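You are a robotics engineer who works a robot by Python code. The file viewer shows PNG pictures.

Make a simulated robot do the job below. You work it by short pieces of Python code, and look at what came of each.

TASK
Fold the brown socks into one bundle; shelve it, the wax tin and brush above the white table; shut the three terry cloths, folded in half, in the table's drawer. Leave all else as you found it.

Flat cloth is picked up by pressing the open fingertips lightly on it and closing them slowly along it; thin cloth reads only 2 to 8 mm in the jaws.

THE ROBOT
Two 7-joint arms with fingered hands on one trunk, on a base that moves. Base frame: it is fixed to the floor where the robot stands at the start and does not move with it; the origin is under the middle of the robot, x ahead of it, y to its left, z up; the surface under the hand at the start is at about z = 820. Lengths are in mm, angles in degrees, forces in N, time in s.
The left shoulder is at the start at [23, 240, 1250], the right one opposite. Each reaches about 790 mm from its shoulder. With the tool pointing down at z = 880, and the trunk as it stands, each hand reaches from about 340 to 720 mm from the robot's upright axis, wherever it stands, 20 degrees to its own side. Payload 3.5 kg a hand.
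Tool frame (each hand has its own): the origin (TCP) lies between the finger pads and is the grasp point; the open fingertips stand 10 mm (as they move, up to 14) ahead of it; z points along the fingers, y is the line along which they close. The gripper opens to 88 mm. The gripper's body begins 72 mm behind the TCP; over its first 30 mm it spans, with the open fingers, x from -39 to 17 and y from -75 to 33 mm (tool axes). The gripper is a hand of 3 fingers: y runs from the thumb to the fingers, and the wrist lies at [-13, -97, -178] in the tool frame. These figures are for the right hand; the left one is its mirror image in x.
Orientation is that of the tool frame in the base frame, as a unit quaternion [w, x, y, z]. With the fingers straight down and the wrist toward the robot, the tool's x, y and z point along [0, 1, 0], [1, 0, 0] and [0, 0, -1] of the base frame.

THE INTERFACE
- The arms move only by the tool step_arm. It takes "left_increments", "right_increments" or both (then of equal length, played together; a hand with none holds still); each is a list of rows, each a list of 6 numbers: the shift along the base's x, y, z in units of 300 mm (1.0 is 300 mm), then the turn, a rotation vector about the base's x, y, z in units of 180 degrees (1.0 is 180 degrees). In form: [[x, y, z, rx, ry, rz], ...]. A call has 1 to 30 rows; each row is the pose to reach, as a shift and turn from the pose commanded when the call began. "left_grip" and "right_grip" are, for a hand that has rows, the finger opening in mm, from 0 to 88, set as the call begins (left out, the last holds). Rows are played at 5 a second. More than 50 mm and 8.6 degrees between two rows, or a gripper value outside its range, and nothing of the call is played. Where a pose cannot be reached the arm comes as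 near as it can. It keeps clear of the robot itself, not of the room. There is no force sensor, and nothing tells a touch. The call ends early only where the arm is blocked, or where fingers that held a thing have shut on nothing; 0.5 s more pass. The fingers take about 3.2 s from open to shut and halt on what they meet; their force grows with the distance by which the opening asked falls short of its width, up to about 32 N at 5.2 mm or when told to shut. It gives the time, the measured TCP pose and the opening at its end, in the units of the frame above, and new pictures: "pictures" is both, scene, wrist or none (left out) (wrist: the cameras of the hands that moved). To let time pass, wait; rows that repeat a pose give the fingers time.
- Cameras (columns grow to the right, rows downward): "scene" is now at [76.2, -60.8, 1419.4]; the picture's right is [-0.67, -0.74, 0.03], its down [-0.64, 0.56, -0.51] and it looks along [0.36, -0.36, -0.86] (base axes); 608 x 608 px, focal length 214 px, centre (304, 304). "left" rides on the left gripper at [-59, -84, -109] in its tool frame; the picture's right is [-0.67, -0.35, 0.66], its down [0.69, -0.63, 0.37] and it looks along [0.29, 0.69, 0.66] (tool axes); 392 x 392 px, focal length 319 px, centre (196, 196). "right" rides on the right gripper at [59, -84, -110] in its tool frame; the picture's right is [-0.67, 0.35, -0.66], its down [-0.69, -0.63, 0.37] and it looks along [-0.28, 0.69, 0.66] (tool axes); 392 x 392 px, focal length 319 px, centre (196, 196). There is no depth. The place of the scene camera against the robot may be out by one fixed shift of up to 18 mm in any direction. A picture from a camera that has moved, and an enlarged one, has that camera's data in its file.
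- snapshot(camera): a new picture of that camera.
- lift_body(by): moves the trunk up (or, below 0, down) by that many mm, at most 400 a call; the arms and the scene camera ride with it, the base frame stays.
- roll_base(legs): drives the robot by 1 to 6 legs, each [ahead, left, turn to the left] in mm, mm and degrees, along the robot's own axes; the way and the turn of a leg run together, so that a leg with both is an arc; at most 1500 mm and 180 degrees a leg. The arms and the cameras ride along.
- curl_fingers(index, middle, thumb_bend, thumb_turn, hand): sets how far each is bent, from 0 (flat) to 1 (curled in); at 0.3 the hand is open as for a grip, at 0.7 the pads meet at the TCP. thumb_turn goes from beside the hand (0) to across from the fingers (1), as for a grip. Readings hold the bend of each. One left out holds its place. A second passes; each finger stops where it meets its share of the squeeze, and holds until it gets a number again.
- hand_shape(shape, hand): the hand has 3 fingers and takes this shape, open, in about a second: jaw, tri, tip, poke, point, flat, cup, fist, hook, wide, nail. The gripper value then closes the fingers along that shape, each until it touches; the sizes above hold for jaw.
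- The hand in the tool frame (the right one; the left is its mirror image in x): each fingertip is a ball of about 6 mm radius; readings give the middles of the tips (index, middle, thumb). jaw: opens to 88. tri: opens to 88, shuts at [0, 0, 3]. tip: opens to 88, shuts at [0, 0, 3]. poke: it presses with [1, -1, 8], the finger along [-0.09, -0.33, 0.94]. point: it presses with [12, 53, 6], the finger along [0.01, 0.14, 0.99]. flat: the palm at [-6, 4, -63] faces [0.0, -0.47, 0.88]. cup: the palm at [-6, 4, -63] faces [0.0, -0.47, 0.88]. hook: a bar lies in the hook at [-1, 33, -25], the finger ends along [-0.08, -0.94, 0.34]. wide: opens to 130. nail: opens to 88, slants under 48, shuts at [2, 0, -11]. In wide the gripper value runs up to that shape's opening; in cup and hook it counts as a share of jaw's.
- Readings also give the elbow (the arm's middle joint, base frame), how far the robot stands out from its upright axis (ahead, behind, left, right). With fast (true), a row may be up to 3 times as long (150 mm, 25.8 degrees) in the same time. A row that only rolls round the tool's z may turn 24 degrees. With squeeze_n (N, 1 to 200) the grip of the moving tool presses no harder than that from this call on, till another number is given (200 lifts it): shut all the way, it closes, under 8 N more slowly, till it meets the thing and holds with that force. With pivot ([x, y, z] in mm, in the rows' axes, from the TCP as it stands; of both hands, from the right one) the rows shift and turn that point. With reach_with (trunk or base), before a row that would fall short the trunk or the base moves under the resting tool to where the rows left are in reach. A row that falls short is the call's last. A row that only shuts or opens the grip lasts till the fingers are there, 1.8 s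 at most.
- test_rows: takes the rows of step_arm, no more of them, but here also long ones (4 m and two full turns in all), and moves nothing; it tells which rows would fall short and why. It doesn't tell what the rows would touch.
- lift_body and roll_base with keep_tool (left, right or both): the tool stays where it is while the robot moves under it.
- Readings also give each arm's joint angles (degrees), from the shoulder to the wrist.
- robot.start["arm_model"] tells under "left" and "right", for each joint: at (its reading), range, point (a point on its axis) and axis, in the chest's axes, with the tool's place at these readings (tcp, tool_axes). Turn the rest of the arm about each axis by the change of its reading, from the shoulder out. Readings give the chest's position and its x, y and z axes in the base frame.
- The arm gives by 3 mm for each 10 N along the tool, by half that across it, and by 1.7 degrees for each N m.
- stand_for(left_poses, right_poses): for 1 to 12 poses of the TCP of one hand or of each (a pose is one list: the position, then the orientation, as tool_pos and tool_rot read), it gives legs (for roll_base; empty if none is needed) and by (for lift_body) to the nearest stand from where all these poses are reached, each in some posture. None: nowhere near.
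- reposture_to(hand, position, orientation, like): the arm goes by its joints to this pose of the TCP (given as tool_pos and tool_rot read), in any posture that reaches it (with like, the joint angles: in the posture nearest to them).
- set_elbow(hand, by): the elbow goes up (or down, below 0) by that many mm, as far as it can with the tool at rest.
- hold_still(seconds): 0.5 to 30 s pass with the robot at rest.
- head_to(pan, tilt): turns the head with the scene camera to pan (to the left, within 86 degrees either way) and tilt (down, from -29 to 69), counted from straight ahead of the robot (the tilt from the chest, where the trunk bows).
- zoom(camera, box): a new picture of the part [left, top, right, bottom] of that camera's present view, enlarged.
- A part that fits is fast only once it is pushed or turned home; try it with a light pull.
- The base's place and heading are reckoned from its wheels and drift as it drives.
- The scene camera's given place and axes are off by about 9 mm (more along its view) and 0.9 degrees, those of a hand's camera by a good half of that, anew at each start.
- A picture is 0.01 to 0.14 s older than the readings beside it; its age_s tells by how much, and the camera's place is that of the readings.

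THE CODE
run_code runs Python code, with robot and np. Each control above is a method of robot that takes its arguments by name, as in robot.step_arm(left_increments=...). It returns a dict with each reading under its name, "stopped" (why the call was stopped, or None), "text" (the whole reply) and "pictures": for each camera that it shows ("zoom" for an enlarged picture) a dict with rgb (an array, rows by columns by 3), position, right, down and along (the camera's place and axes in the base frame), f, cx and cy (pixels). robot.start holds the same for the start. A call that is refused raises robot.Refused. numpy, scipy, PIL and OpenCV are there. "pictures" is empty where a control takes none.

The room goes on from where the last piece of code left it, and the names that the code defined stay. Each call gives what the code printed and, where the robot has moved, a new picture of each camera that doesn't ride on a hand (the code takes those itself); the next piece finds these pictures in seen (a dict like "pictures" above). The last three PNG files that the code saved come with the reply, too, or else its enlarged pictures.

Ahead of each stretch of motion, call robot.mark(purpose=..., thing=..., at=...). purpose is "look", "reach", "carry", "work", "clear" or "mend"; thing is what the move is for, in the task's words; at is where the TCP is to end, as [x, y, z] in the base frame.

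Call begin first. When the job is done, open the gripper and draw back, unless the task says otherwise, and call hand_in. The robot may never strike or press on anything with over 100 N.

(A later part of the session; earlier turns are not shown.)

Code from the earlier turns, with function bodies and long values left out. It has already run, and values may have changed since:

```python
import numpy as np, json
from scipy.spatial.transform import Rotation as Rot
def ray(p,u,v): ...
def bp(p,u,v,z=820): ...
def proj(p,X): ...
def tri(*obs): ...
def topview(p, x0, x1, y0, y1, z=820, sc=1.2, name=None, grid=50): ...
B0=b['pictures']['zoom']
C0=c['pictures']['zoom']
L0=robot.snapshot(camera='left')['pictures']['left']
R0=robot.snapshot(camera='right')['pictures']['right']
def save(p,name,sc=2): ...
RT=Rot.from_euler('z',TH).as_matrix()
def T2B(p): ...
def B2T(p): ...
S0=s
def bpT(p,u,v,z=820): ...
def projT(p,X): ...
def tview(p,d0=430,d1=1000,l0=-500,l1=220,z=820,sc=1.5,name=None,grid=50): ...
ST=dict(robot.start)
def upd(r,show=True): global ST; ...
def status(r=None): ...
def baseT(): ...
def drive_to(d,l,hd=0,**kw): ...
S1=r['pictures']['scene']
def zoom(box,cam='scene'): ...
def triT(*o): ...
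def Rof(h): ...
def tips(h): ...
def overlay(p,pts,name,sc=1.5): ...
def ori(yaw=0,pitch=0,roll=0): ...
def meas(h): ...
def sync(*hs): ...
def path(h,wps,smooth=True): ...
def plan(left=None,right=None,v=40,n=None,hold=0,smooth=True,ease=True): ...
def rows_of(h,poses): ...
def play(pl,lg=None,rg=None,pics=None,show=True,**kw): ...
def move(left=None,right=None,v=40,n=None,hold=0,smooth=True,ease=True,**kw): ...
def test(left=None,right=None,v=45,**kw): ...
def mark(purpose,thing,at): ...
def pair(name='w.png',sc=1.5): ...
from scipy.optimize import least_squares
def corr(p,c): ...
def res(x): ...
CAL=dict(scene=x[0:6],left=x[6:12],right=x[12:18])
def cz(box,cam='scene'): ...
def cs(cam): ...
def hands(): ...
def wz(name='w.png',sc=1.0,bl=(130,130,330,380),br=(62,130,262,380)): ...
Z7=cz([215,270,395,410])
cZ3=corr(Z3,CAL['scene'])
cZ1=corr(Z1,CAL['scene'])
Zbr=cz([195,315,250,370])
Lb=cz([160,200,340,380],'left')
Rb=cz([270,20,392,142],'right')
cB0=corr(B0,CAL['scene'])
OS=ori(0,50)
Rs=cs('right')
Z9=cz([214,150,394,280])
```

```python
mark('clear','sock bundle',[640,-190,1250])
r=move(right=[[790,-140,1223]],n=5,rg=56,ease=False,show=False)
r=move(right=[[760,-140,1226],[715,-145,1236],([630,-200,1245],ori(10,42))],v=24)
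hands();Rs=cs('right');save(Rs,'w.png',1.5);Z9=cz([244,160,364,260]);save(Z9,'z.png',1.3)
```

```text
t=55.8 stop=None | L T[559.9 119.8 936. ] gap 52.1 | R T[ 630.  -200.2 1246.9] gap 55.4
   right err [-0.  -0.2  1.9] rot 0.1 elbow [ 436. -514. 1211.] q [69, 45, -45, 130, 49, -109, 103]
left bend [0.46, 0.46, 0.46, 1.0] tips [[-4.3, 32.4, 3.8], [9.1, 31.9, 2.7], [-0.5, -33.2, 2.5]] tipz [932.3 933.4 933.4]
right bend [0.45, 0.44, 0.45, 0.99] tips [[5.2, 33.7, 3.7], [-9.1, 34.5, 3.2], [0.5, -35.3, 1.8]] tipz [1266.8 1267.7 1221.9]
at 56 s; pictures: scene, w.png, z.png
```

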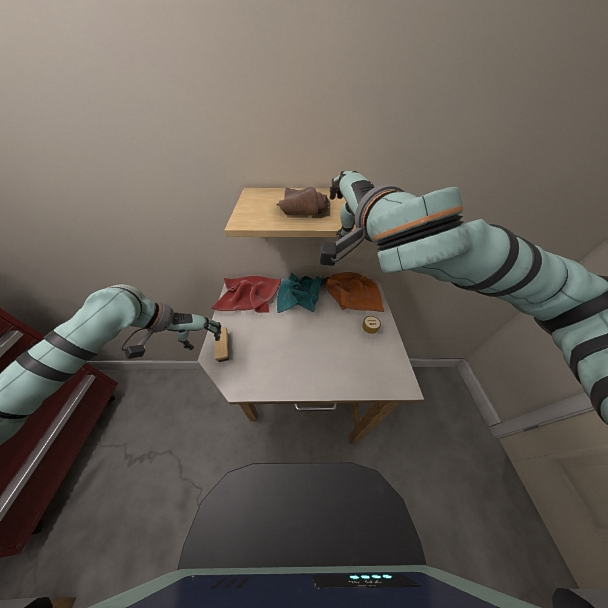

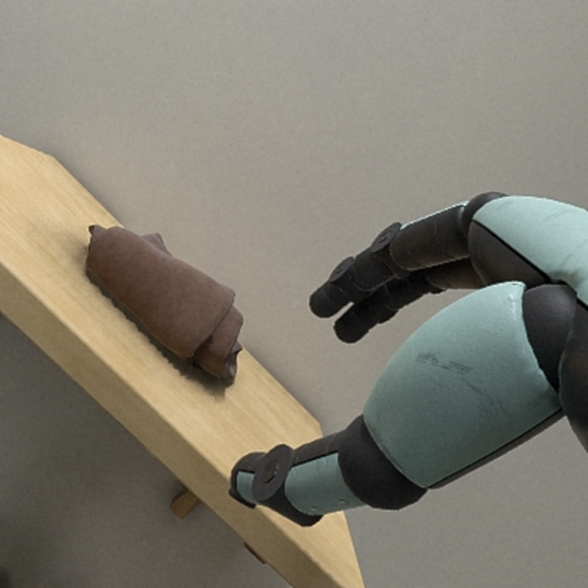

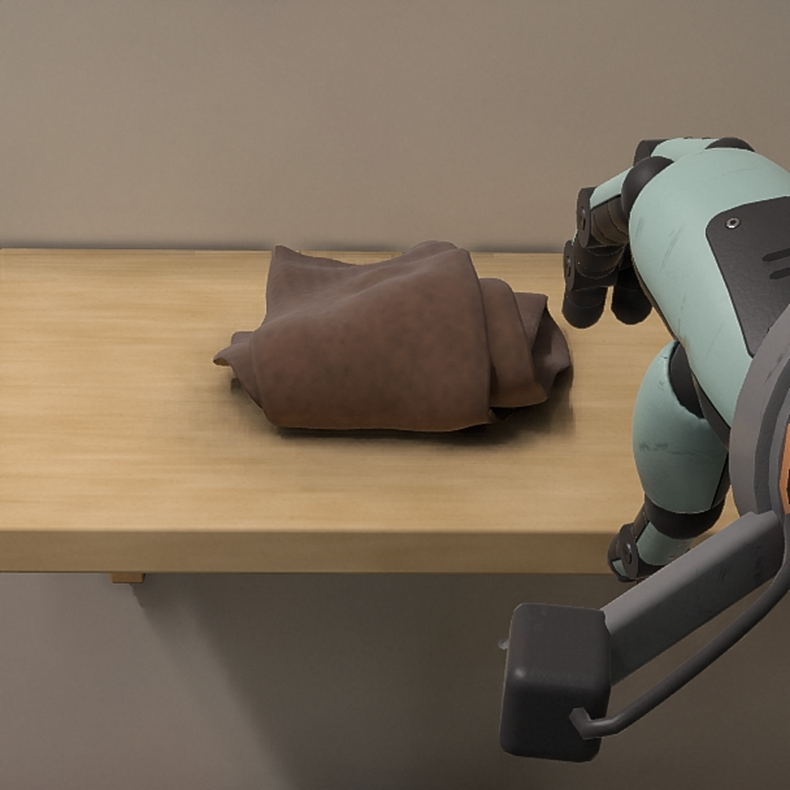

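```python
OB=ori(-75,0,20);OT=ori(20,0)
r=test(left=[([612,114,890],OB),[612,114,843],[580,100,1000],[580,20,1230],[775,-14,1240],[775,-14,1205]],right=[[570,-290,1150],([640,-360,980],ori(18,10)),([692,-373,890],OT),[692,-373,838],[590,-330,1000],[590,-290,1220],[770,-268,1235],[770,-268,1200]],v=100)
```

```text
every row is in reach
left fingertips at the last pose, as now bent (base frame): [[711.0, -322.0, 1202.0], [725.0, -323.0, 1206.0], [723.0, -258.0, 1203.0]]
right fingertips at the last pose, as now bent (base frame): [[657.0, -521.0, 1199.0], [657.0, -535.0, 1199.0], [588.0, -525.0, 1199.0]]
at 56 s; pictures: scene
```

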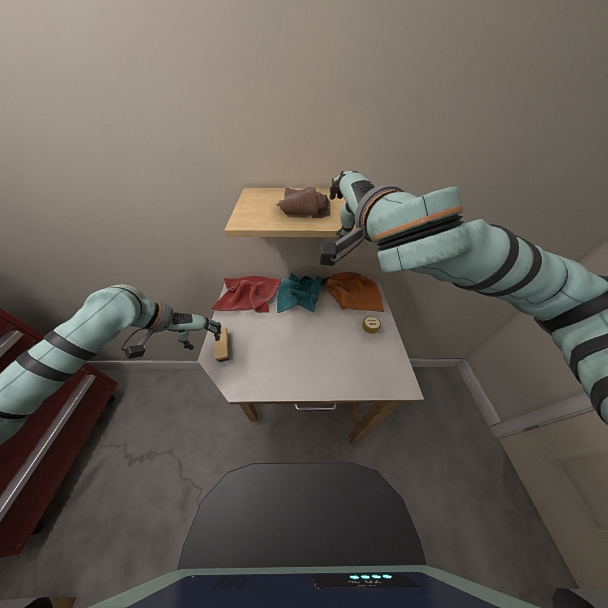

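```python
mark('reach','wax tin and brush',[692,-373,885])
r=move(left=[[590,118,925],([612,114,885],OB)],right=[[585,-275,1170],([635,-355,985],ori(18,10)),([692,-373,885],OT)],v=42,lg=64,rg=84)
L3=cs('left');R3=cs('right')
ring=lambda c,r_,z_:[T2B([c[0]+r_*np.cos(a),c[1]+r_*np.sin(a),z_]) for a in np.arange(0,6.28,0.4)]
ax=np.array([np.cos(np.radians(15)),np.sin(np.radians(15)),0]);ay=np.array([-ax[1],ax[0],0])
overlay(R3,ring((692,-373),28.5,851),'wr.png',1.5);overlay(L3,[T2B(np.array([613,114,849])+ax*a+ay*b) for a in (-57,-28,0,28,57) for b in (-18,18)],'wl.png',1.5)
```

```text
t=59.2 stop=None | L T[611.9 114.3 886.3] gap 63.4 | R T[ 692.  -372.8  886.4] gap 80.2
   left err [-0.1  0.3  1.3] rot 0.1 elbow [ 269.  296. 1045.] q [19, 44, -19, 97, 86, -71, -42]
   right err [0.  0.2 1.4] rot 0.3 elbow [ 369. -570. 1137.] q [48, 52, -58, 84, 65, -50, 40]
at 59 s; pictures: scene, wr.png, wl.png
```

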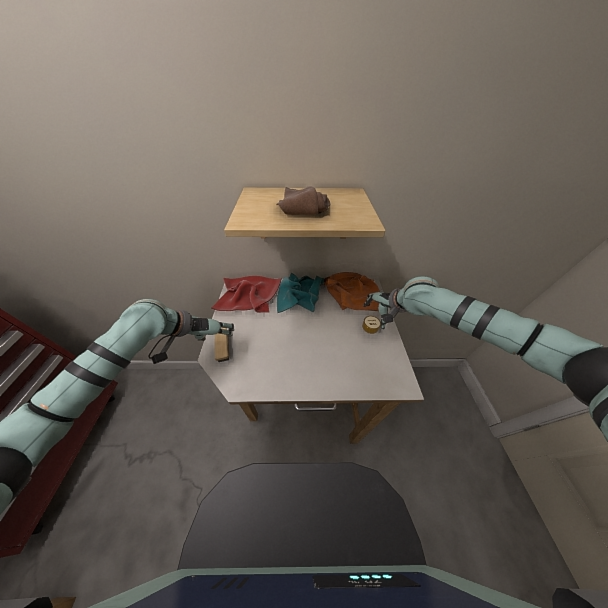

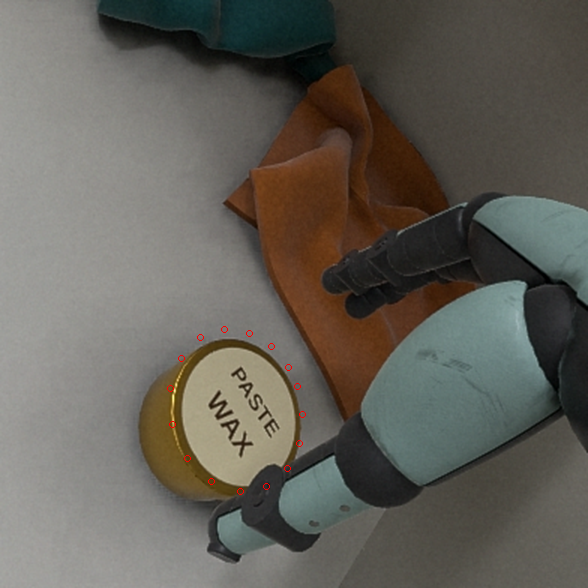

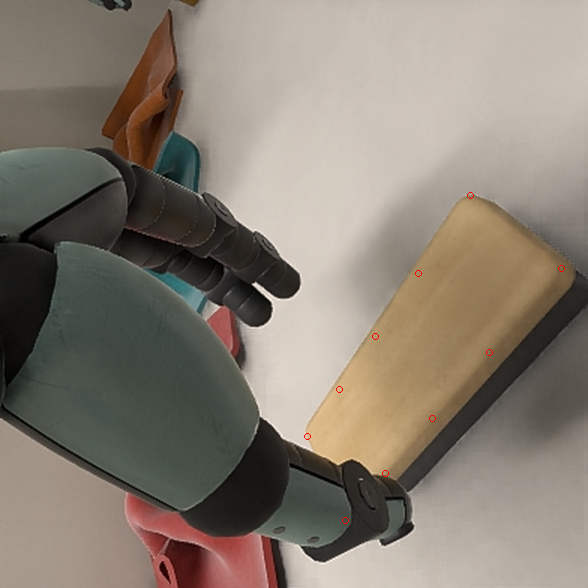

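```python
mark('reach','wax tin and brush',[691,-373,837])
r=move(left=[[612,115,842]],right=[[691,-373,837]],v=14)
r=move(left=[[612,115,842]],right=[[691,-373,837]],n=1,lg=0,rg=0,squeeze_n=16)
hands();wz()
```

```text
t=60.4 stop=None | L T[612.2 115.7 842.7] gap 63.4 | R T[ 691.  -372.7  838.6] gap 80.2
   left err [0.2 0.7 0.7] rot 0.1 elbow [ 263.  279. 1027.] q [18, 39, -19, 91, 84, -67, -50]
   right err [-0.   0.3  1.6] rot 0.3 elbow [ 367. -555. 1113.] q [46, 48, -60, 77, 61, -44, 36]
t=62.5 stop=None | L T[612.3 115.5 842.8] gap 30.2 | R T[ 690.9 -373.   838.7] gap 50.6
   left err [0.3 0.5 0.8] rot 0.1 elbow [ 263.  279. 1027.] q [18, 39, -19, 91, 84, -67, -50]
   right err [-0.1  0.   1.7] rot 0.4 elbow [ 366. -556. 1113.] q [46, 48, -59, 77, 61, -44, 36]
left bend [0.57, 0.57, 0.55, 1.0] tips [[-5.0, 19.3, 3.2], [8.8, 20.9, 3.4], [-0.1, -23.6, 2.5]] tipz [838.1 842.6 840.4]
right bend [0.48, 0.47, 0.47, 1.0] tips [[5.1, 29.8, 2.5], [-9.0, 32.0, 2.5], [0.8, -32.3, 3.1]] tipz [836.4 836.4 835.4]
at 63 s; pictures: scene, w.png
```

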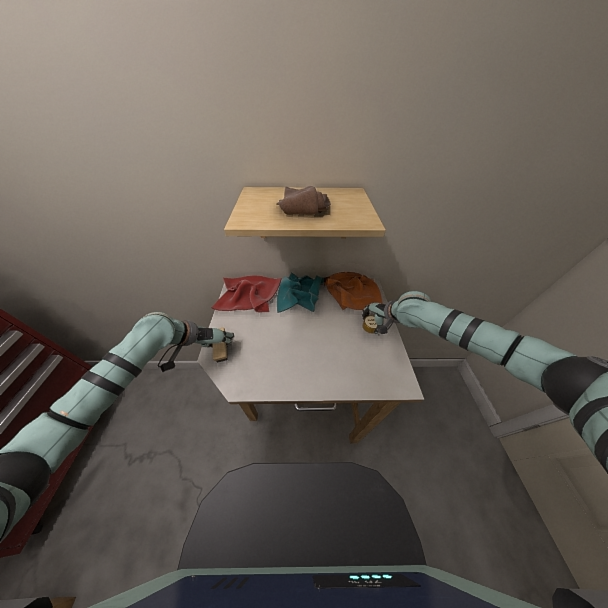

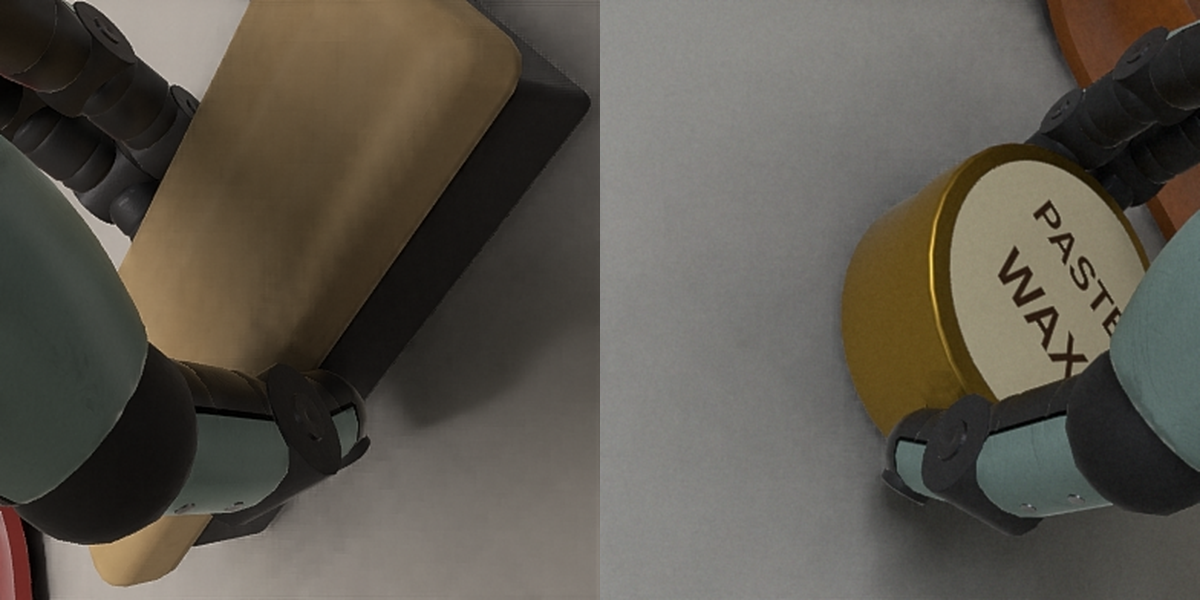

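```python
mark('carry','wax tin and brush',[775,-268,1218])
r=move(left=[[608,113,880],[590,90,1010],[590,35,1185],[660,0,1248],[775,-14,1228]],right=[[680,-372,880],[605,-345,1010],[600,-300,1185],[670,-275,1240],[775,-268,1220]],v=38)
hands();L4=cs('left');R4=cs('right');Z9=cz([214,150,394,280]);save(Z9,'z.png',1.3)
edge=[T2B([d,l,1183]) for d in (694,760,820,880,942) for l in (36,-323)]+[T2B([d,l,1183]) for d in (694,942) for l in range(-300,30,50)]
overlay(L4,edge,'wl.png',1.5);overlay(R4,edge,'wr.png',1.5)
```

```text
t=67.2 stop=None | L T[ 776.8  -13.9 1228.3] gap 28.8 | R T[ 776.3 -267.9 1221. ] gap 50.6
   left err [1.8 0.1 0.3] rot 0.1 elbow [ 468.  173. 1270.] q [84, 35, -32, 58, 107, -97, -19]
   right err [1.3 0.1 1. ] rot 0.2 elbow [ 461. -465. 1303.] q [90, 41, -52, 63, 99, -90, 46]
left bend [0.59, 0.57, 0.58, 1.0] tips [[-5.1, 17.8, 3.0], [8.8, 20.9, 3.4], [1.8, -25.7, 3.1]] tipz [1223.7 1228.1 1226. ]
right bend [0.48, 0.47, 0.47, 1.0] tips [[5.1, 29.8, 2.5], [-9.8, 32.2, 3.2], [0.8, -32.3, 3.1]] tipz [1218.5 1217.7 1217.9]
at 67 s; pictures: scene, z.png, wl.png, wr.png
```

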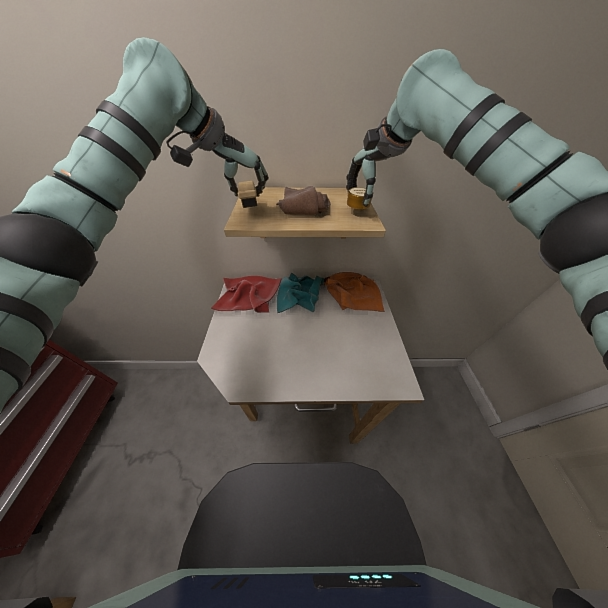

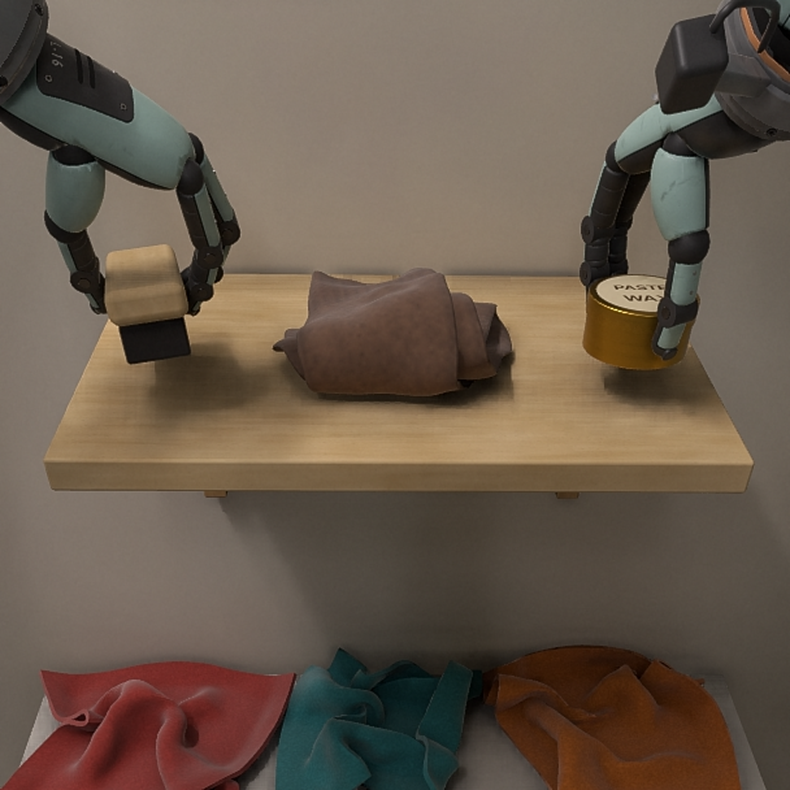

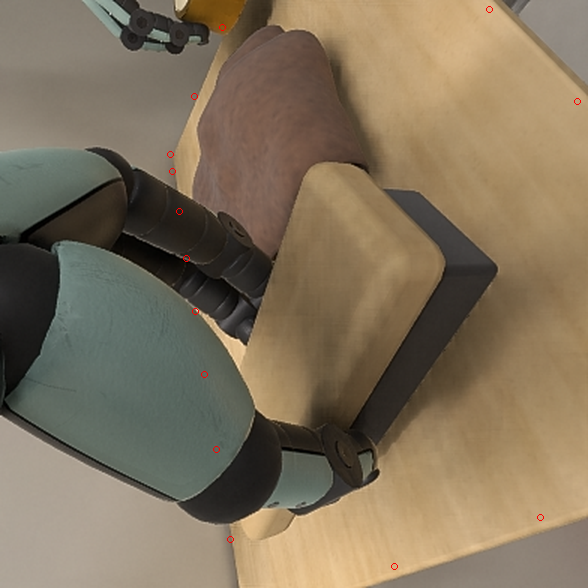

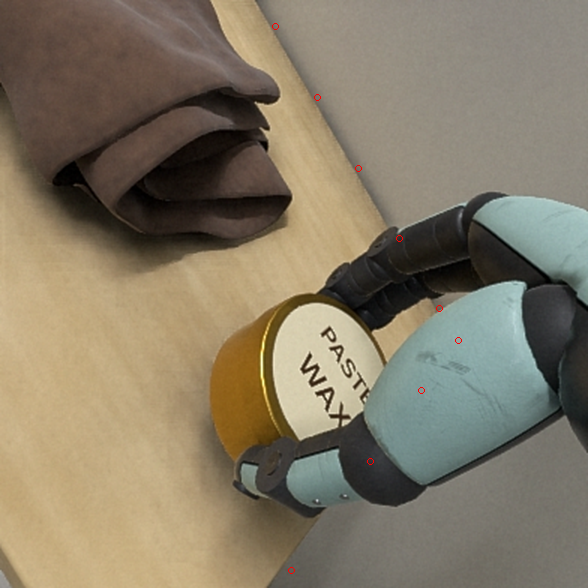

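```python
mark('carry','wax tin and brush',[778,-266,1196])
r=move(left=[[777,-17,1212],[777,-17,1201]],right=[[778,-266,1204],[778,-266,1196]],v=7)
hands();Z9=cz([214,150,394,280]);save(Z9,'z.png',1.5);wz()
```

```text
t=68.5 stop=None | L T[ 776.3  -16.4 1201.9] gap 29.2 | R T[ 778.2 -265.1 1198.2] gap 48.1
   left err [-0.7  0.6  0.9] rot 0.1 elbow [ 467.  177. 1252.] q [80, 35, -32, 60, 104, -94, -20]
   right err [0.2 0.9 2.2] rot 0.2 elbow [ 461. -466. 1290.] q [88, 40, -52, 64, 96, -88, 46]
left bend [0.59, 0.57, 0.55, 1.0] tips [[-5.1, 17.8, 3.0], [8.8, 20.9, 3.4], [0.1, -25.1, 3.1]] tipz [1197.3 1201.7 1199. ]
right bend [0.48, 0.47, 0.49, 0.99] tips [[5.1, 29.8, 2.5], [-9.5, 30.1, 3.3], [0.8, -31.4, 3.4]] tipz [1195.7 1194.9 1194.8]
at 69 s; pictures: scene, z.png, w.png
```

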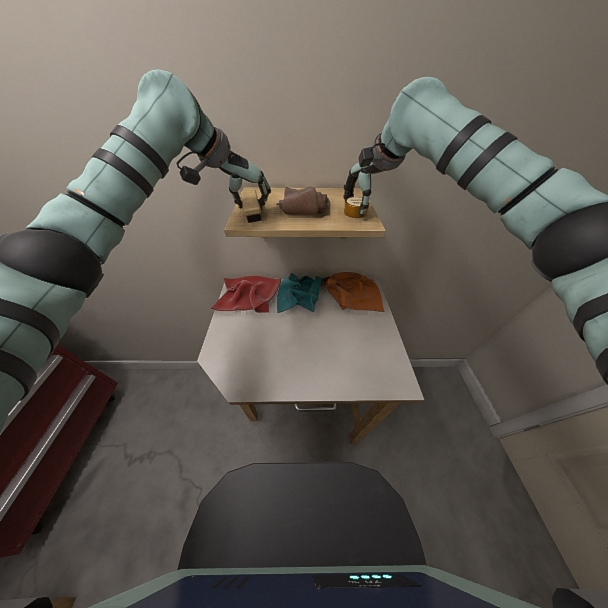

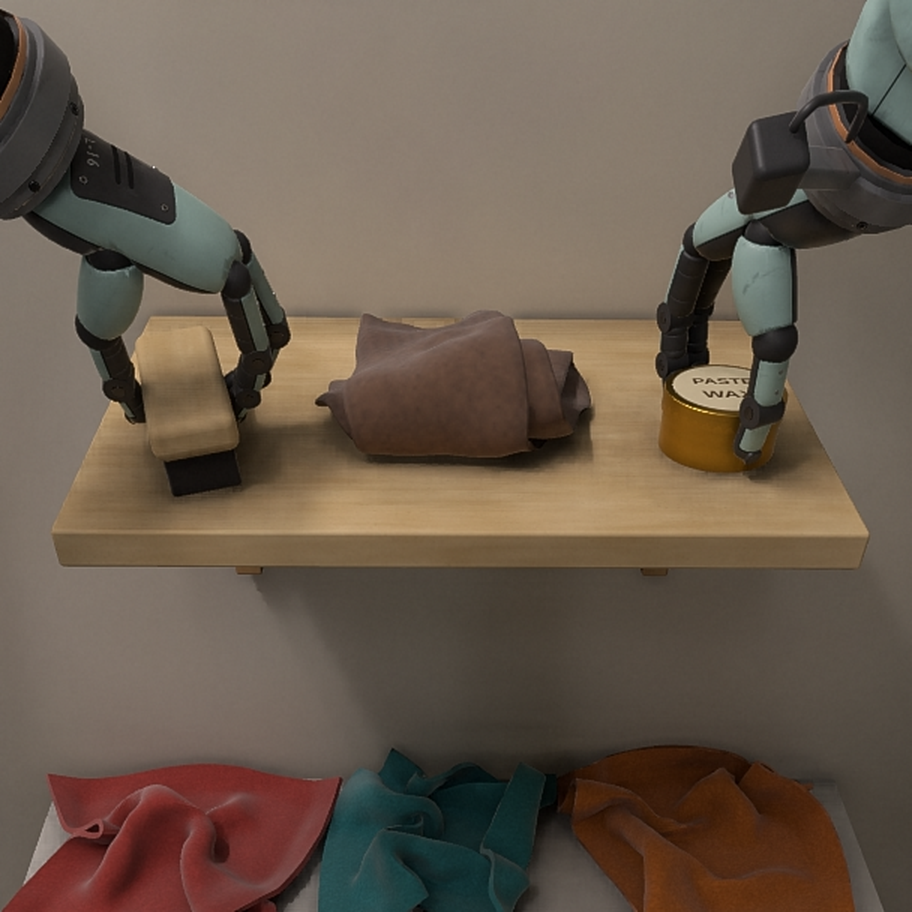

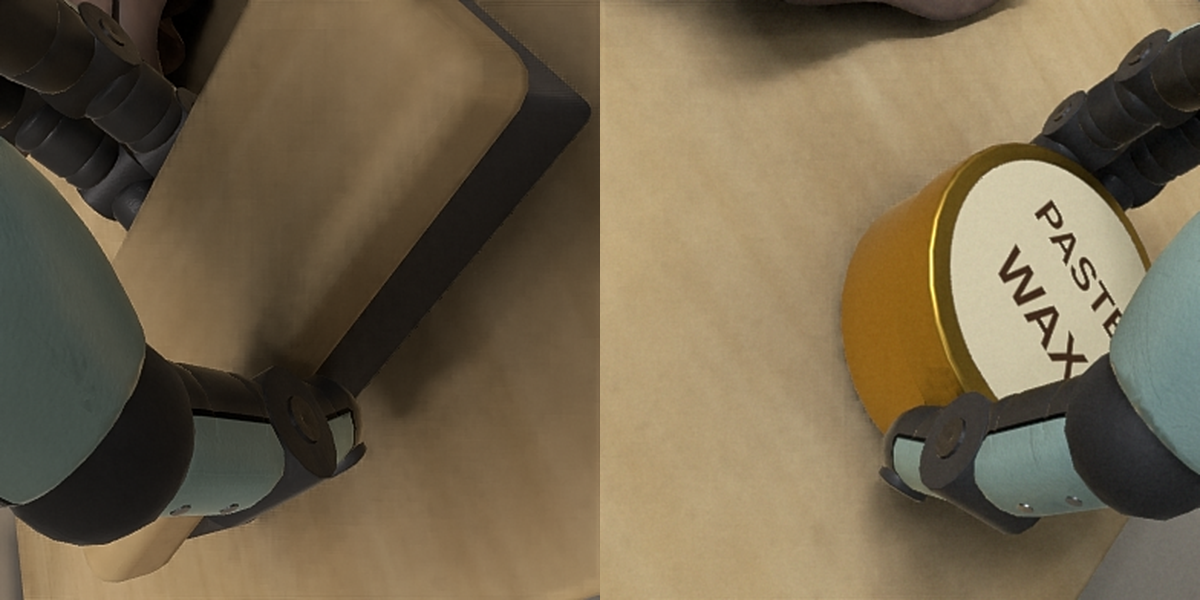

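```python
mark('clear','wax tin and brush',[600,-290,1230])
r=move(left=[[777,-17,1200]],right=[[778,-266,1197]],n=3,rg=76,ease=False,show=False)
r=move(left=[[777,-17,1200]],right=[[778,-266,1203]],n=4,lg=52,ease=False)
r=move(left=[[774,-17,1235],[740,-10,1258],[650,20,1250],([570,60,1180],ori(-50,5,8))],right=[[775,-266,1238],[735,-270,1258],[640,-290,1250],([560,-320,1180],ori(20,12))],v=36)
Z9=cz([214,150,394,280]);save(Z9,'z.png',1.3)
Zh=cz([255,375,385,455]);save(Zh,'zh.png',1.5)
S2=cs('scene')
for v_ in (565,570): 
    print([bpT(S2,304,v_,zz).round() for zz in (300,680,780,900)])
```

```text
t=72.4 stop=None | L T[ 776.6  -16.6 1200.9] gap 51.4 | R T[ 777.6 -265.6 1204.3] gap 77.3
   left err [-0.4  0.4  0.9] rot 0.1 elbow [ 467.  177. 1251.] q [80, 35, -32, 60, 104, -94, -20]
   right err [-0.4  0.4  1.3] rot 0.2 elbow [ 461. -465. 1293.] q [88, 41, -52, 64, 97, -89, 46]
t=74.9 stop=None | L T[ 569.6   60.2 1181.5] gap 51.4 | R T[ 559.4 -319.1 1181.7] gap 77.3
   left err [-0.4  0.2  1.5] rot 0.2 elbow [ 338.  349. 1224.] q [52, 69, -22, 123, 109, -90, 34]
   right err [-0.6  0.9  1.7] rot 0.3 elbow [ 323. -635. 1292.] q [67, 80, -44, 136, 88, -81, 80]
[array([  85., -147.,  300.]), array([ 142., -145.,  680.]), array([ 157., -144.,  780.]), array([ 175., -143.,  900.])]
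[array([  75., -147.,  300.]), array([ 135., -145.,  680.]), array([ 151., -144.,  780.]), array([ 170., -143.,  900.])]
at 75 s; pictures: scene, z.png, zh.png
```

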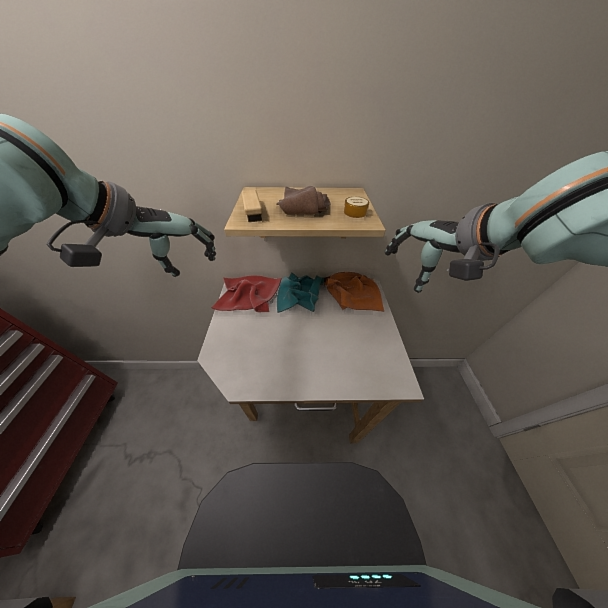

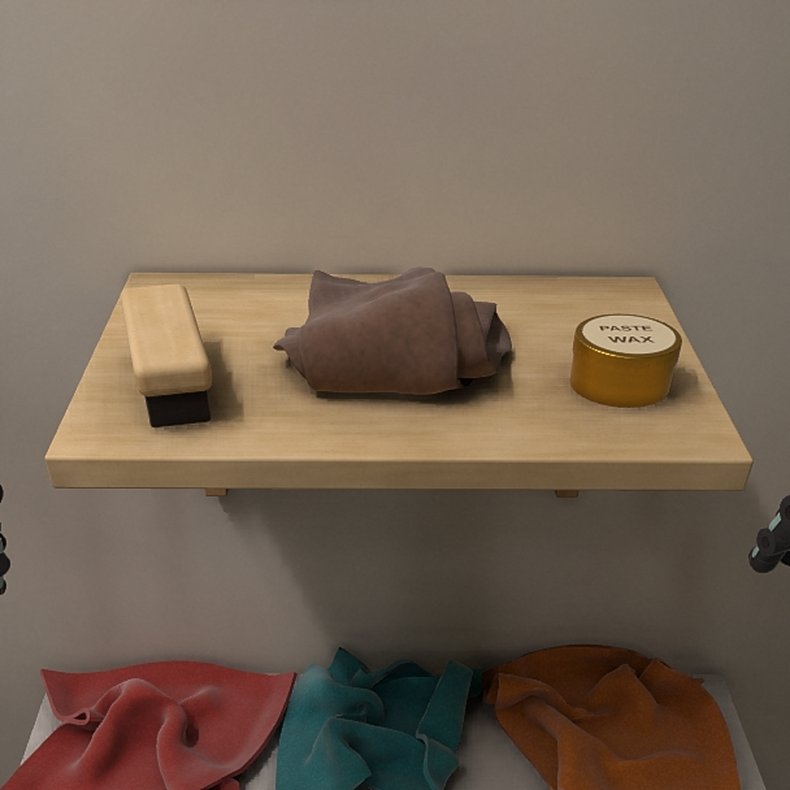

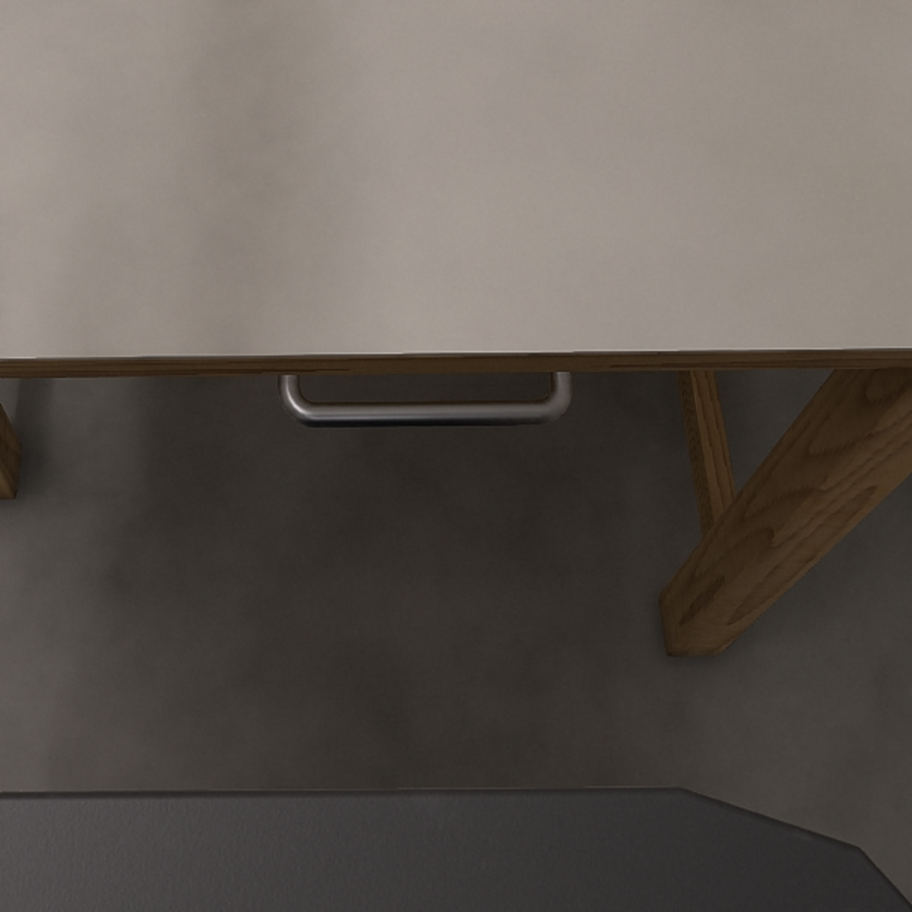

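```python
cC0=corr(C0,CAL['scene']);cR0=corr(R0,CAL['right']);cL0=corr(L0,CAL['left'])
print('hl',triT((cC0,280,315),(cR0,42/2,325/2),(Zh,297/1.5,410/1.5)),triT((cC0,280,315),(Zh,297/1.5,410/1.5)))
print('hr',triT((cC0,401,277),(cR0,160/2,520/2),(Zh,556/1.5,407/1.5)),triT((cC0,401,277),(Zh,556/1.5,407/1.5)))
print('lowleft',triT((cC0,104,357),(cL0,672/2,196/2)))
print('post',triT((cC0,268,290),(cR0,103/2,305/2)))
def vtest(base,left=None,right=None,v=150):
    b=np.array(baseT()[:2]);sh=np.r_[b-np.array(base),0]
    f=lambda W:None if W is None else [((np.array(w[0])+sh,w[1]) if isinstance(w,tuple) else np.array(w)+sh) for w in W]
    pl=plan(f(left),f(right),v)
    a={h+'_increments':rows_of(h,ps[::-1][::max(1,int(np.ceil(len(ps)/30)))][::-1]) for h,ps in pl.items()}
    t=robot.test_rows(**a)['text']; print(base,'\n'.join(l for l in t.split('\n') if 'fingertips at' not in l))
for base in [(0,-140),(-60,-140),(-60,-80)]:
    for o in (ori(0,60),ori(25,65)):
        vtest(base,right=[([330,-250,900],ori(10,40)),([400,-180,730],o),[465,-180,710],[330,-180,710],[190,-180,710]])
```

```text
hl (array([ 458.8, -123.8,  718.7]), 1.8) (array([ 456.7, -123.4,  722.9]), 1.7)
hr (array([ 453.7, -236.5,  732.7]), 1.3) (array([ 455.3, -237.9,  727.3]), 0.3)
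lowleft (array([501.7,  37.7, 666. ]), 1.3)
post (array([ 493.4, -121.2,  714.6]), 2.1)
(0, -140) right hand would fall short: row 2, 3, 4, 5, 6, 7, 8, 9, 10, 11, 12, 13, 14, 15, 16, 17, 18, 19, 20, 21, 22, 23, 24, 25 (row 2: joint 4 at its end (1 is at the shoulder); short by 15.0 mm and 1.0 degrees; no clear posture reaches the last pose from here; it does with the base 141.0 mm ahead and 141.0 to the left and the trunk moved by -300.0; with reach_with the robot looks for a place from which the rows are in reach)
(0, -140) right hand would fall short: row 2, 3, 4, 5, 6, 7, 8, 9, 10, 11, 12, 13, 14, 16, 17, 18, 19, 20, 21, 22, 23, 24, 25 (row 2: joint 4 at its end (1 is at the shoulder); short by 15.0 mm and 1.0 degrees; no clear posture reaches the last pose from here; it does with the base 141.0 mm ahead and 141.0 to the left and the trunk moved by -150.0; with reach_with the robot looks for a place from which the rows are in reach)
(-60, -140) right hand would fall short: row 3, 4, 5, 6, 7, 10, 14, 15, 16, 17, 18, 19, 20, 21, 22, 23 (row 3: joint 4 at its end (1 is at the shoulder); short by 19.0 mm and 2.0 degrees; no clear posture reaches the last pose from here; it does with the base -141.0 mm ahead and 141.0 to the left and the trunk moved by -150.0; with reach_with the robot looks for a place from which the rows are in reach)
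(-60, -140) right hand would fall short: row 3, 4, 5, 6, 7, 14, 15, 16, 17, 18, 19, 20, 21, 22, 23 (row 3: joint 4 at its end (1 is at the shoulder); short by 19.0 mm and 2.0 degrees; no clear posture reaches the last pose from here; it does with the base 0.0 mm ahead and 100.0 to the left and the trunk moved by -300.0; with reach_with the robot looks for a place from which the rows are in reach)
(-60, -80) right hand would fall short: row 3, 4, 5, 6, 14, 15, 16, 18, 19, 20, 21, 22, 23 (row 3: joint 4 at its end (1 is at the shoulder); short by 20.0 mm and 2.0 degrees; no clear posture reaches the last pose from here; it does with the base 0.0 mm ahead and 200.0 to the left; with reach_with the robot looks for a place from which the rows are in reach)
(-60, -80) right hand would fall short: row 3, 4, 5, 6, 14, 15, 16, 17, 20, 21, 22, 23 (row 3: joint 4 at its end (1 is at the shoulder); short by 20.0 mm and 2.0 degrees; no clear posture reaches the last pose from here; it does with the base 71.0 mm ahead and 71.0 to the left and the trunk moved by -150.0; with reach_with the robot looks for a place from which the rows are in reach)
at 75 s; pictures: scene
```

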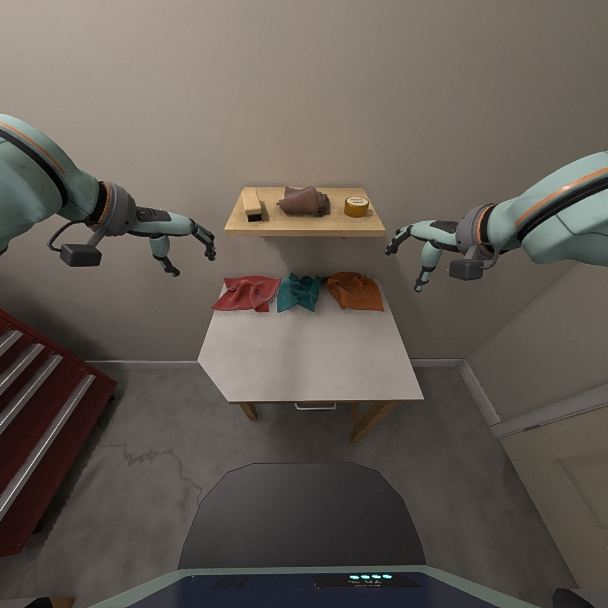

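```python
AM=robot.start['arm_model']
def fk(h,q,full=False):
    m=AM[h];Rm=np.eye(3);t=np.zeros(3);pts=[]
    for i in range(7):
        a=np.array(m['axis'][i]);p=np.array(m['point'][i]);pts.append(Rm@p+t)
        Ri=Rot.from_rotvec(a/np.linalg.norm(a)*np.radians(q[i]-m['at'][i])).as_matrix()
        t=Rm@(p-Ri@p)+t;Rm=Rm@Ri
    P=Rm@np.array(m['tcp'])+t;Ro=Rm@np.array(m['tool_axes']).T
    return (P,Ro,np.array(pts)) if full else (P,Ro)
def chestT(): return B2T(ST['chest position']),RT.T@np.array(ST['chest axes']).T
def ik(h,p,R_,base=None,dz=0,q0=None):
    c,Rc=chestT()
    if base is not None: c=c+np.r_[np.array(base)-np.array(baseT()[:2]),0]
    c=c+[0,0,dz]
    pl=Rc.T@(np.array(p)-c);Rl=Rc.T@R_
    lo,hi=np.array(AM[h]['range']).T
    q0=np.array(q0 if q0 is not None else [35,35,-40,85,70,-65,10],float)
    def f(q):
        P,Ro=fk(h,q);return np.r_[P-pl,Rot.from_matrix(Ro@Rl.T).as_rotvec()*300,(q-q0)*0.02]
    s_=least_squares(f,np.clip(q0,lo+4,hi-4),bounds=(lo+3,hi-3));P,Ro,pts=fk(h,s_.x,True)
    return round(float(np.linalg.norm(s_.fun[:6])),1),s_.x.round().astype(int).tolist(),(c+Rc@pts[3]).round().astype(int).tolist()
c,Rc=chestT();print(c+Rc@fk('right',ST['right_joint angles'])[0],meas('right')[0])
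for dz in (0,-120):
    print('dz',dz)
    for base in [(40,-180),(-20,-140),(-60,-100)]:
        for o in (ori(0,45),ori(20,60)):
            print(base,'handle',ik('right',[457,-181,722],o,base,dz),ik('right',[200,-181,722],o,base,dz))
    for base in [(40,-180),(0,-180)]:
        print(base,'place',ik('right',[400,-290,810],ori(0,0),base,dz),ik('right',[265,-290,700],ori(0,15),base,dz))
        print(base,'mid',ik('right',[600,-290,832],ori(0,0),base,dz))
    for base in [(140,-180),(100,-180),(60,-180)]:
        print(base,'corner',ik('right',[790,-290,832],ori(0,0),base,dz),ik('right',[790,-290,832],ori(0,15),base,dz))
```

```text
[ 558.98 -316.83 1183.54] [ 559.42 -319.12 1181.7 ]
dz 0
(40, -180) handle (0.0, [28, 3, -88, 51, -35, -88, 153], [196, -392, 976]) (0.0, [0, 7, -97, 66, -45, -115, 159], [45, -423, 948])
(40, -180) handle (0.1, [16, -2, -52, 31, 24, 71, -39], [150, -376, 962]) (0.0, [-20, 5, -56, 55, 3, 83, -54], [-39, -415, 965])
(-20, -140) handle (0.1, [34, 6, -88, 45, -36, -79, 156], [166, -363, 990]) (0.0, [5, 14, -92, 74, -46, -107, 155], [16, -423, 951])
(-20, -140) handle (4.7, [29, -4, -66, 11, 37, 77, -29], [145, -318, 985]) (0.0, [-16, 10, -51, 60, 8, 75, -46], [-78, -404, 960])
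(-60, -100) handle (0.0, [19, -5, -24, 39, 41, 43, -50], [71, -293, 968]) (0.0, [8, 21, -89, 78, -47, -101, 154], [-6, -417, 960])
(-60, -100) handle (15.2, [33, 1, -73, 11, 45, 74, -23], [124, -298, 991]) (0.0, [-12, 14, -48, 63, 10, 71, -40], [-100, -388, 959])
(40, -180) place (0.0, [-1, 12, -33, 113, 12, -86, 61], [67, -463, 951]) (0.0, [-11, 27, -62, 99, -39, -65, 108], [3, -528, 976])
(40, -180) mid (0.0, [36, 16, -33, 74, 29, -75, 62], [263, -460, 1019])
(0, -180) place (0.0, [6, 12, -31, 107, 16, -86, 62], [68, -465, 954]) (0.0, [-10, 23, -54, 97, -38, -58, 99], [-31, -511, 968])
(0, -180) mid (0.0, [45, 15, -36, 60, 32, -67, 60], [257, -446, 1048])
(140, -180) corner (0.0, [59, 11, -44, 33, 39, -51, 52], [440, -404, 1100]) (0.0, [46, 11, -34, 49, 8, -45, 62], [399, -424, 1048])
(100, -180) corner (22.5, [70, 6, -73, 11, 70, -35, 41], [414, -358, 1136]) (0.6, [64, 4, -57, 12, 22, -23, 64], [403, -359, 1115])
(60, -180) corner (56.0, [71, 7, -80, 11, 76, -33, 41], [376, -362, 1140]) (34.4, [68, 6, -79, 11, 40, -20, 67], [367, -360, 1122])
dz -120
(40, -180) handle (0.0, [20, 14, -70, 89, -39, -85, 121], [169, -456, 847]) (0.0, [-3, 17, -95, 101, -51, -114, 134], [29, -474, 835])
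(40, -180) handle (0.0, [-4, 3, -36, 83, 25, 30, -41], [50, -416, 828]) (0.0, [-36, 15, -53, 96, 8, 56, -53], [-122, -455, 891])
(-20, -140) handle (0.0, [23, 18, -64, 86, -39, -74, 119], [131, -436, 859]) (0.0, [0, 24, -87, 107, -51, -105, 130], [-6, -473, 844])
(-20, -140) handle (0.0, [5, 8, -32, 77, 29, 29, -35], [41, -400, 830]) (0.0, [-31, 17, -46, 100, 14, 47, -46], [-158, -435, 879])
(-60, -100) handle (0.0, [25, 22, -59, 83, -41, -66, 119], [102, -414, 869]) (0.0, [1, 31, -81, 111, -51, -96, 128], [-37, -467, 857])
(-60, -100) handle (0.0, [11, 13, -32, 72, 31, 31, -29], [38, -386, 840]) (0.0, [-28, 21, -41, 102, 17, 43, -40], [-178, -417, 874])
(40, -180) place (0.0, [2, 1, -25, 130, 25, -117, 60], [89, -410, 828]) (0.0, [-29, 21, -47, 127, -31, -62, 72], [-88, -493, 878])
(40, -180) mid (0.0, [42, 19, -29, 90, 45, -100, 70], [289, -474, 926])
(0, -180) place (0.0, [10, 4, -23, 123, 29, -116, 63], [92, -423, 835]) (0.0, [-27, 14, -40, 124, -25, -59, 61], [-113, -462, 863])
(0, -180) mid (0.0, [49, 20, -32, 78, 46, -92, 67], [275, -468, 954])
(140, -180) corner (0.0, [59, 19, -36, 59, 47, -79, 60], [445, -447, 994]) (0.0, [47, 17, -30, 72, 24, -71, 61], [409, -454, 942])
(100, -180) corner (0.0, [69, 15, -41, 37, 51, -65, 50], [428, -409, 1037]) (0.0, [56, 16, -34, 56, 26, -61, 58], [397, -438, 978])
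(60, -180) corner (20.9, [81, 9, -69, 11, 80, -48, 37], [395, -358, 1076]) (0.0, [69, 13, -43, 31, 32, -45, 53], [384, -399, 1029])
at 75 s; pictures: none, as the robot has not moved
```

```python
mark('reach','drawer handle',[457,-181,722])
r=upd(robot.lift_body(by=-100));sync();print(r['text'])
S3=cs('scene')
for base in [(-50,-110),(-80,-110)]:
    for o in (ori(0,45),ori(15,50)):
        b=np.array(baseT()[:2])-np.array(base)
        vtest(base,right=[([400,-260,960],ori(15,30)),([380,-200,800],o),[420,-185,750],[457,-181,722],[330,-181,722],[190,-181,722]])
```

```text
t=76.7 stop=None | L T[ 567.9   60.7 1083. ] gap 51.4 | R T[ 558.3 -319.3 1082.7] gap 77.3
time: 76.7
left_tool_pos: [551.9, -146.8, 1083.0]
left_tool_rot: [0.032, 0.982, 0.168, 0.077]
left_finger_gap: 51.4
left_shape: jaw
left_bend: [0.46, 0.47, 0.47, 1.0]
left_fingertips: [[-5.0, 31.4, 2.2], [8.4, 31.2, 3.0], [0.1, -32.5, 3.7]]
left_joint angles: [64.7, 86.6, -33.5, 129.8, 110.2, -72.7, 32.4]
left_elbow: [440.0, 229.0, 1188.0]
right_tool_pos: [406.8, -498.2, 1082.7]
right_tool_rot: [0.075, 0.71, 0.696, 0.073]
right_finger_gap: 77.3
right_shape: jaw
right_bend: [0.35, 0.35, 0.35, 0.98]
right_fingertips: [[5.4, 43.5, 3.6], [-9.9, 44.1, 2.5], [0.6, -46.0, 3.5]]
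right_joint angles: [72.6, 86.7, -41.9, 141.6, 90.3, -80.6, 84.2]
right_elbow: [82.0, -720.0, 1202.0]
trunk travel left (down, up): [-226.0, 228.0]
robot x, y, heading: [73.0, -178.3, -20.9]
stands out: [490.0, 260.0, 570.0, 560.0]
chest position: [86.0, -180.7, 1148.5]
chest axes: [[0.9238, -0.356, -0.1413], [0.3596, 0.9331, -0.0001], [0.1319, -0.0507, 0.99]]
head pan, tilt: [-0.1, 45.1]
(-50, -110) right hand would fall short: row 17, 18, 19, 20 (row 17: the arm would meet the robot's body; short by 35.0 mm and 0.0 degrees; no clear posture reaches the last pose from here; it does with the base 141.0 mm ahead and 141.0 to the left; it does with the tool turned by [11.0, 28.0, 0.0] degrees about the base axes; with reach_with the robot looks for a place from which the rows are in reach)
(-50, -110) right hand would fall short: row 16, 17, 18, 19, 20 (row 16: the arm would meet the robot's body; short by 16.0 mm and 0.0 degrees; the last pose is in reach with the trunk moved by -150.0 mm; with reach_with the robot looks for a place from which the rows are in reach)
(-80, -110) right hand would fall short: row 18, 19, 20 (row 18: the arm would meet the robot's body; short by 30.0 mm and 0.0 degrees; no clear posture reaches the last pose from here; it does with the base -71.0 mm ahead and 71.0 to the left; it does with the tool turned by [11.0, 28.0, 0.0] degrees about the base axes; with reach_with the robot looks for a place from which the rows are in reach)
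(-80, -110) right hand would fall short: row 17, 18, 19, 20 (row 17: the arm would meet the robot's body; short by 18.0 mm and 0.0 degrees; the last pose is in reach with the trunk moved by -100.0 mm; with reach_with the robot looks for a place from which the rows are in reach)
at 77 s; pictures: scene
```

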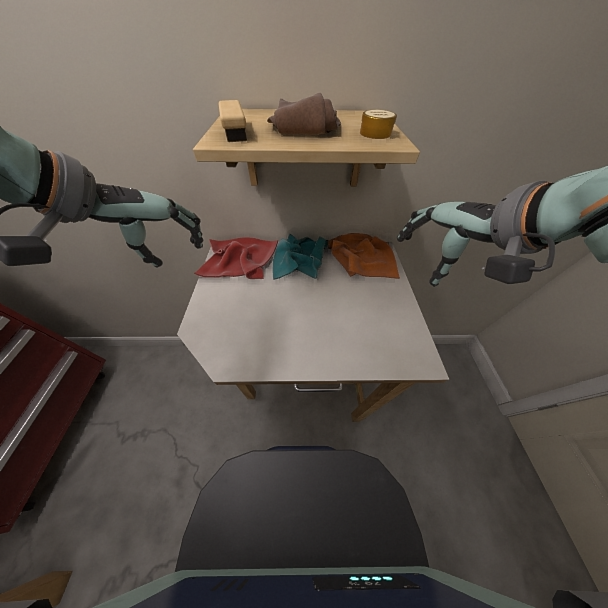

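```python
print(B2T(S2['position']),B2T(S3['position']),B2T(S3['along']))
Zb3=cz([160,420,450,600]);save(Zb3,'zb.png',1.6)
print('before',[bpT(S2,304,463,zz).round() for zz in (200,300,400,500,600,700,800)])
print('after',[bpT(S3,304,451,zz).round() for zz in (200,300,400,500,600,700,800)])
print('after rim',[bpT(S3,304,446,zz).round() for zz in (100,200,300,400)])
print('w before',[(bpT(S2,179,565,zz)-bpT(S2,427,565,zz)).round() for zz in (300,500,700)])
print('w after',[(bpT(S3,176,570,zz)-bpT(S3,427,570,zz)).round() for zz in (300,500,700)])
print('corner',triT((S2,355,463),(S3,353,451)),triT((S2,253,463),(S3,256,451)))
print('handle',[bpT(S3,318,389,zz).round() for zz in (710,722,735)])
```

```text
[ 252.53 -139.83 1422.97] [ 295.79 -139.77 1307.74] [ 0.6  -0.01 -0.8 ]
before [array([ 372., -149.,  200.]), array([ 362., -148.,  300.]), array([ 352., -147.,  400.]), array([ 343., -146.,  500.]), array([ 333., -146.,  600.]), array([ 323., -145.,  700.]), array([ 313., -144.,  800.])]
after [array([ 341., -148.,  200.]), array([ 337., -147.,  300.]), array([ 333., -146.,  400.]), array([ 329., -146.,  500.]), array([ 325., -145.,  600.]), array([ 321., -144.,  700.]), array([ 317., -143.,  800.])]
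after rim [array([ 365., -149.,  100.]), array([ 359., -148.,  200.]), array([ 353., -147.,  300.]), array([ 347., -146.,  400.])]
w before [array([  3., 835.,   0.]), array([  3., 686.,   0.]), array([  2., 538.,   0.])]
w after [array([  3., 765.,   0.]), array([  2., 614.,   0.]), array([  2., 462.,   0.])]
corner (array([ 317.3, -259.8,  760.7]), 12.2) (array([315.5, -35.9, 793.6]), 12.4)
handle [array([ 458., -182.,  710.]), array([ 455., -181.,  722.]), array([ 451., -180.,  735.])]
at 77 s; pictures: zb.png
```

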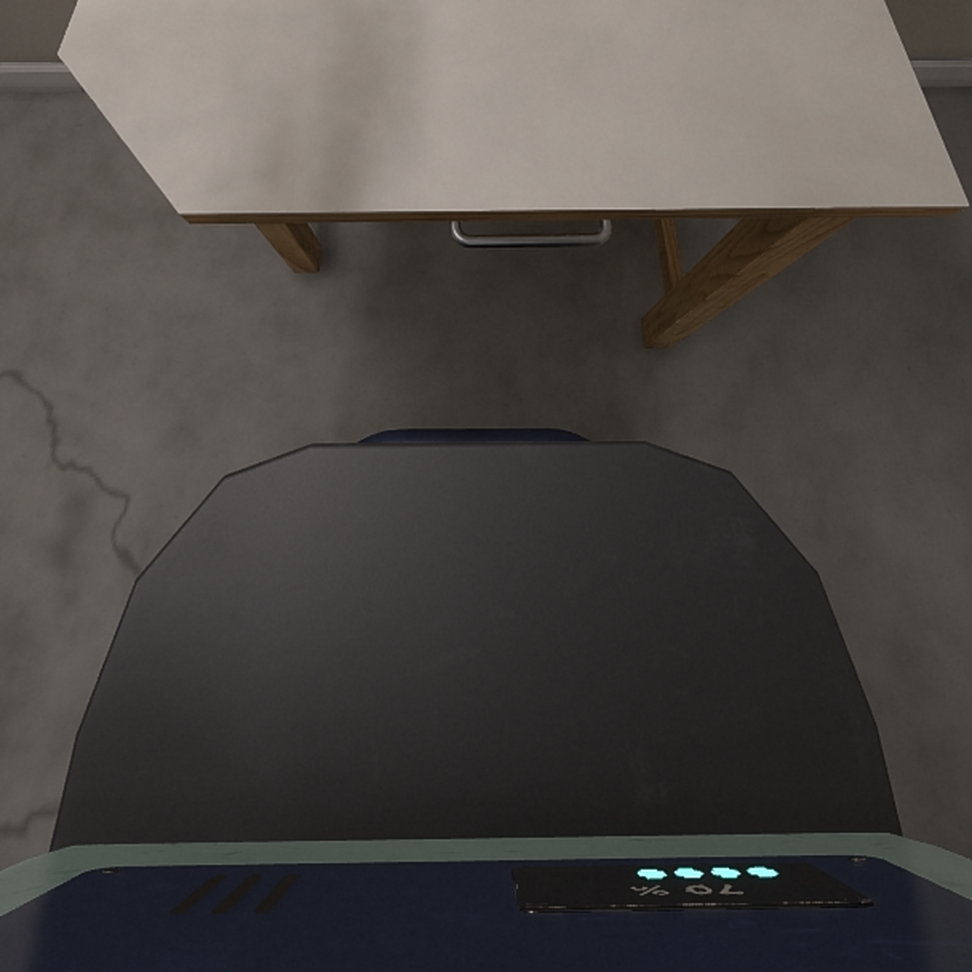

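```python
def torobot(p,pose):
    x,y,h=pose;Rm=Rot.from_euler('z',h,degrees=True).as_matrix();q=dict(p)
    q['position']=Rm.T@(np.array(p['position'])-[x,y,0])
    for k in ('right','down','along'): q[k]=Rm.T@np.array(p[k])
    return q
a1=torobot(cZ1,(0.7,0.3,0.1));a2=torobot(corr(S1,CAL['scene']),(73,-178.4,-20.9))
print(a1['position'],a2['position'])
print(tri((a1,365,543),(a2,355,463)),tri((a1,430,553),(a2,378,472)))
print(tri((a1,365,543),(a2,253,463)),tri((a1,365,543),(a2,378,472)))
save(corr(S1,CAL['scene']),'s1.png',1.6);save(S0,'s0.png',1.6)
```

```text
[  74.31  -62.91 1405.59] [ 117.45   -2.07 1423.97]
(array([ 200.86, -165.73,  644.43]), [10.576156490488552, 10.57615649048848]) (array([ 182.58, -311.66,  301.23]), [16.054622816771868, 16.054622816771964])
(array([  75.53,  -34.54, 1561.25]), [28.621587172104302, 28.621587172104345]) (array([ 149.04, -125.72,  979.67]), [0.5250189969983861, 0.5250189969984124])
at 77 s; pictures: s1.png, s0.png
```

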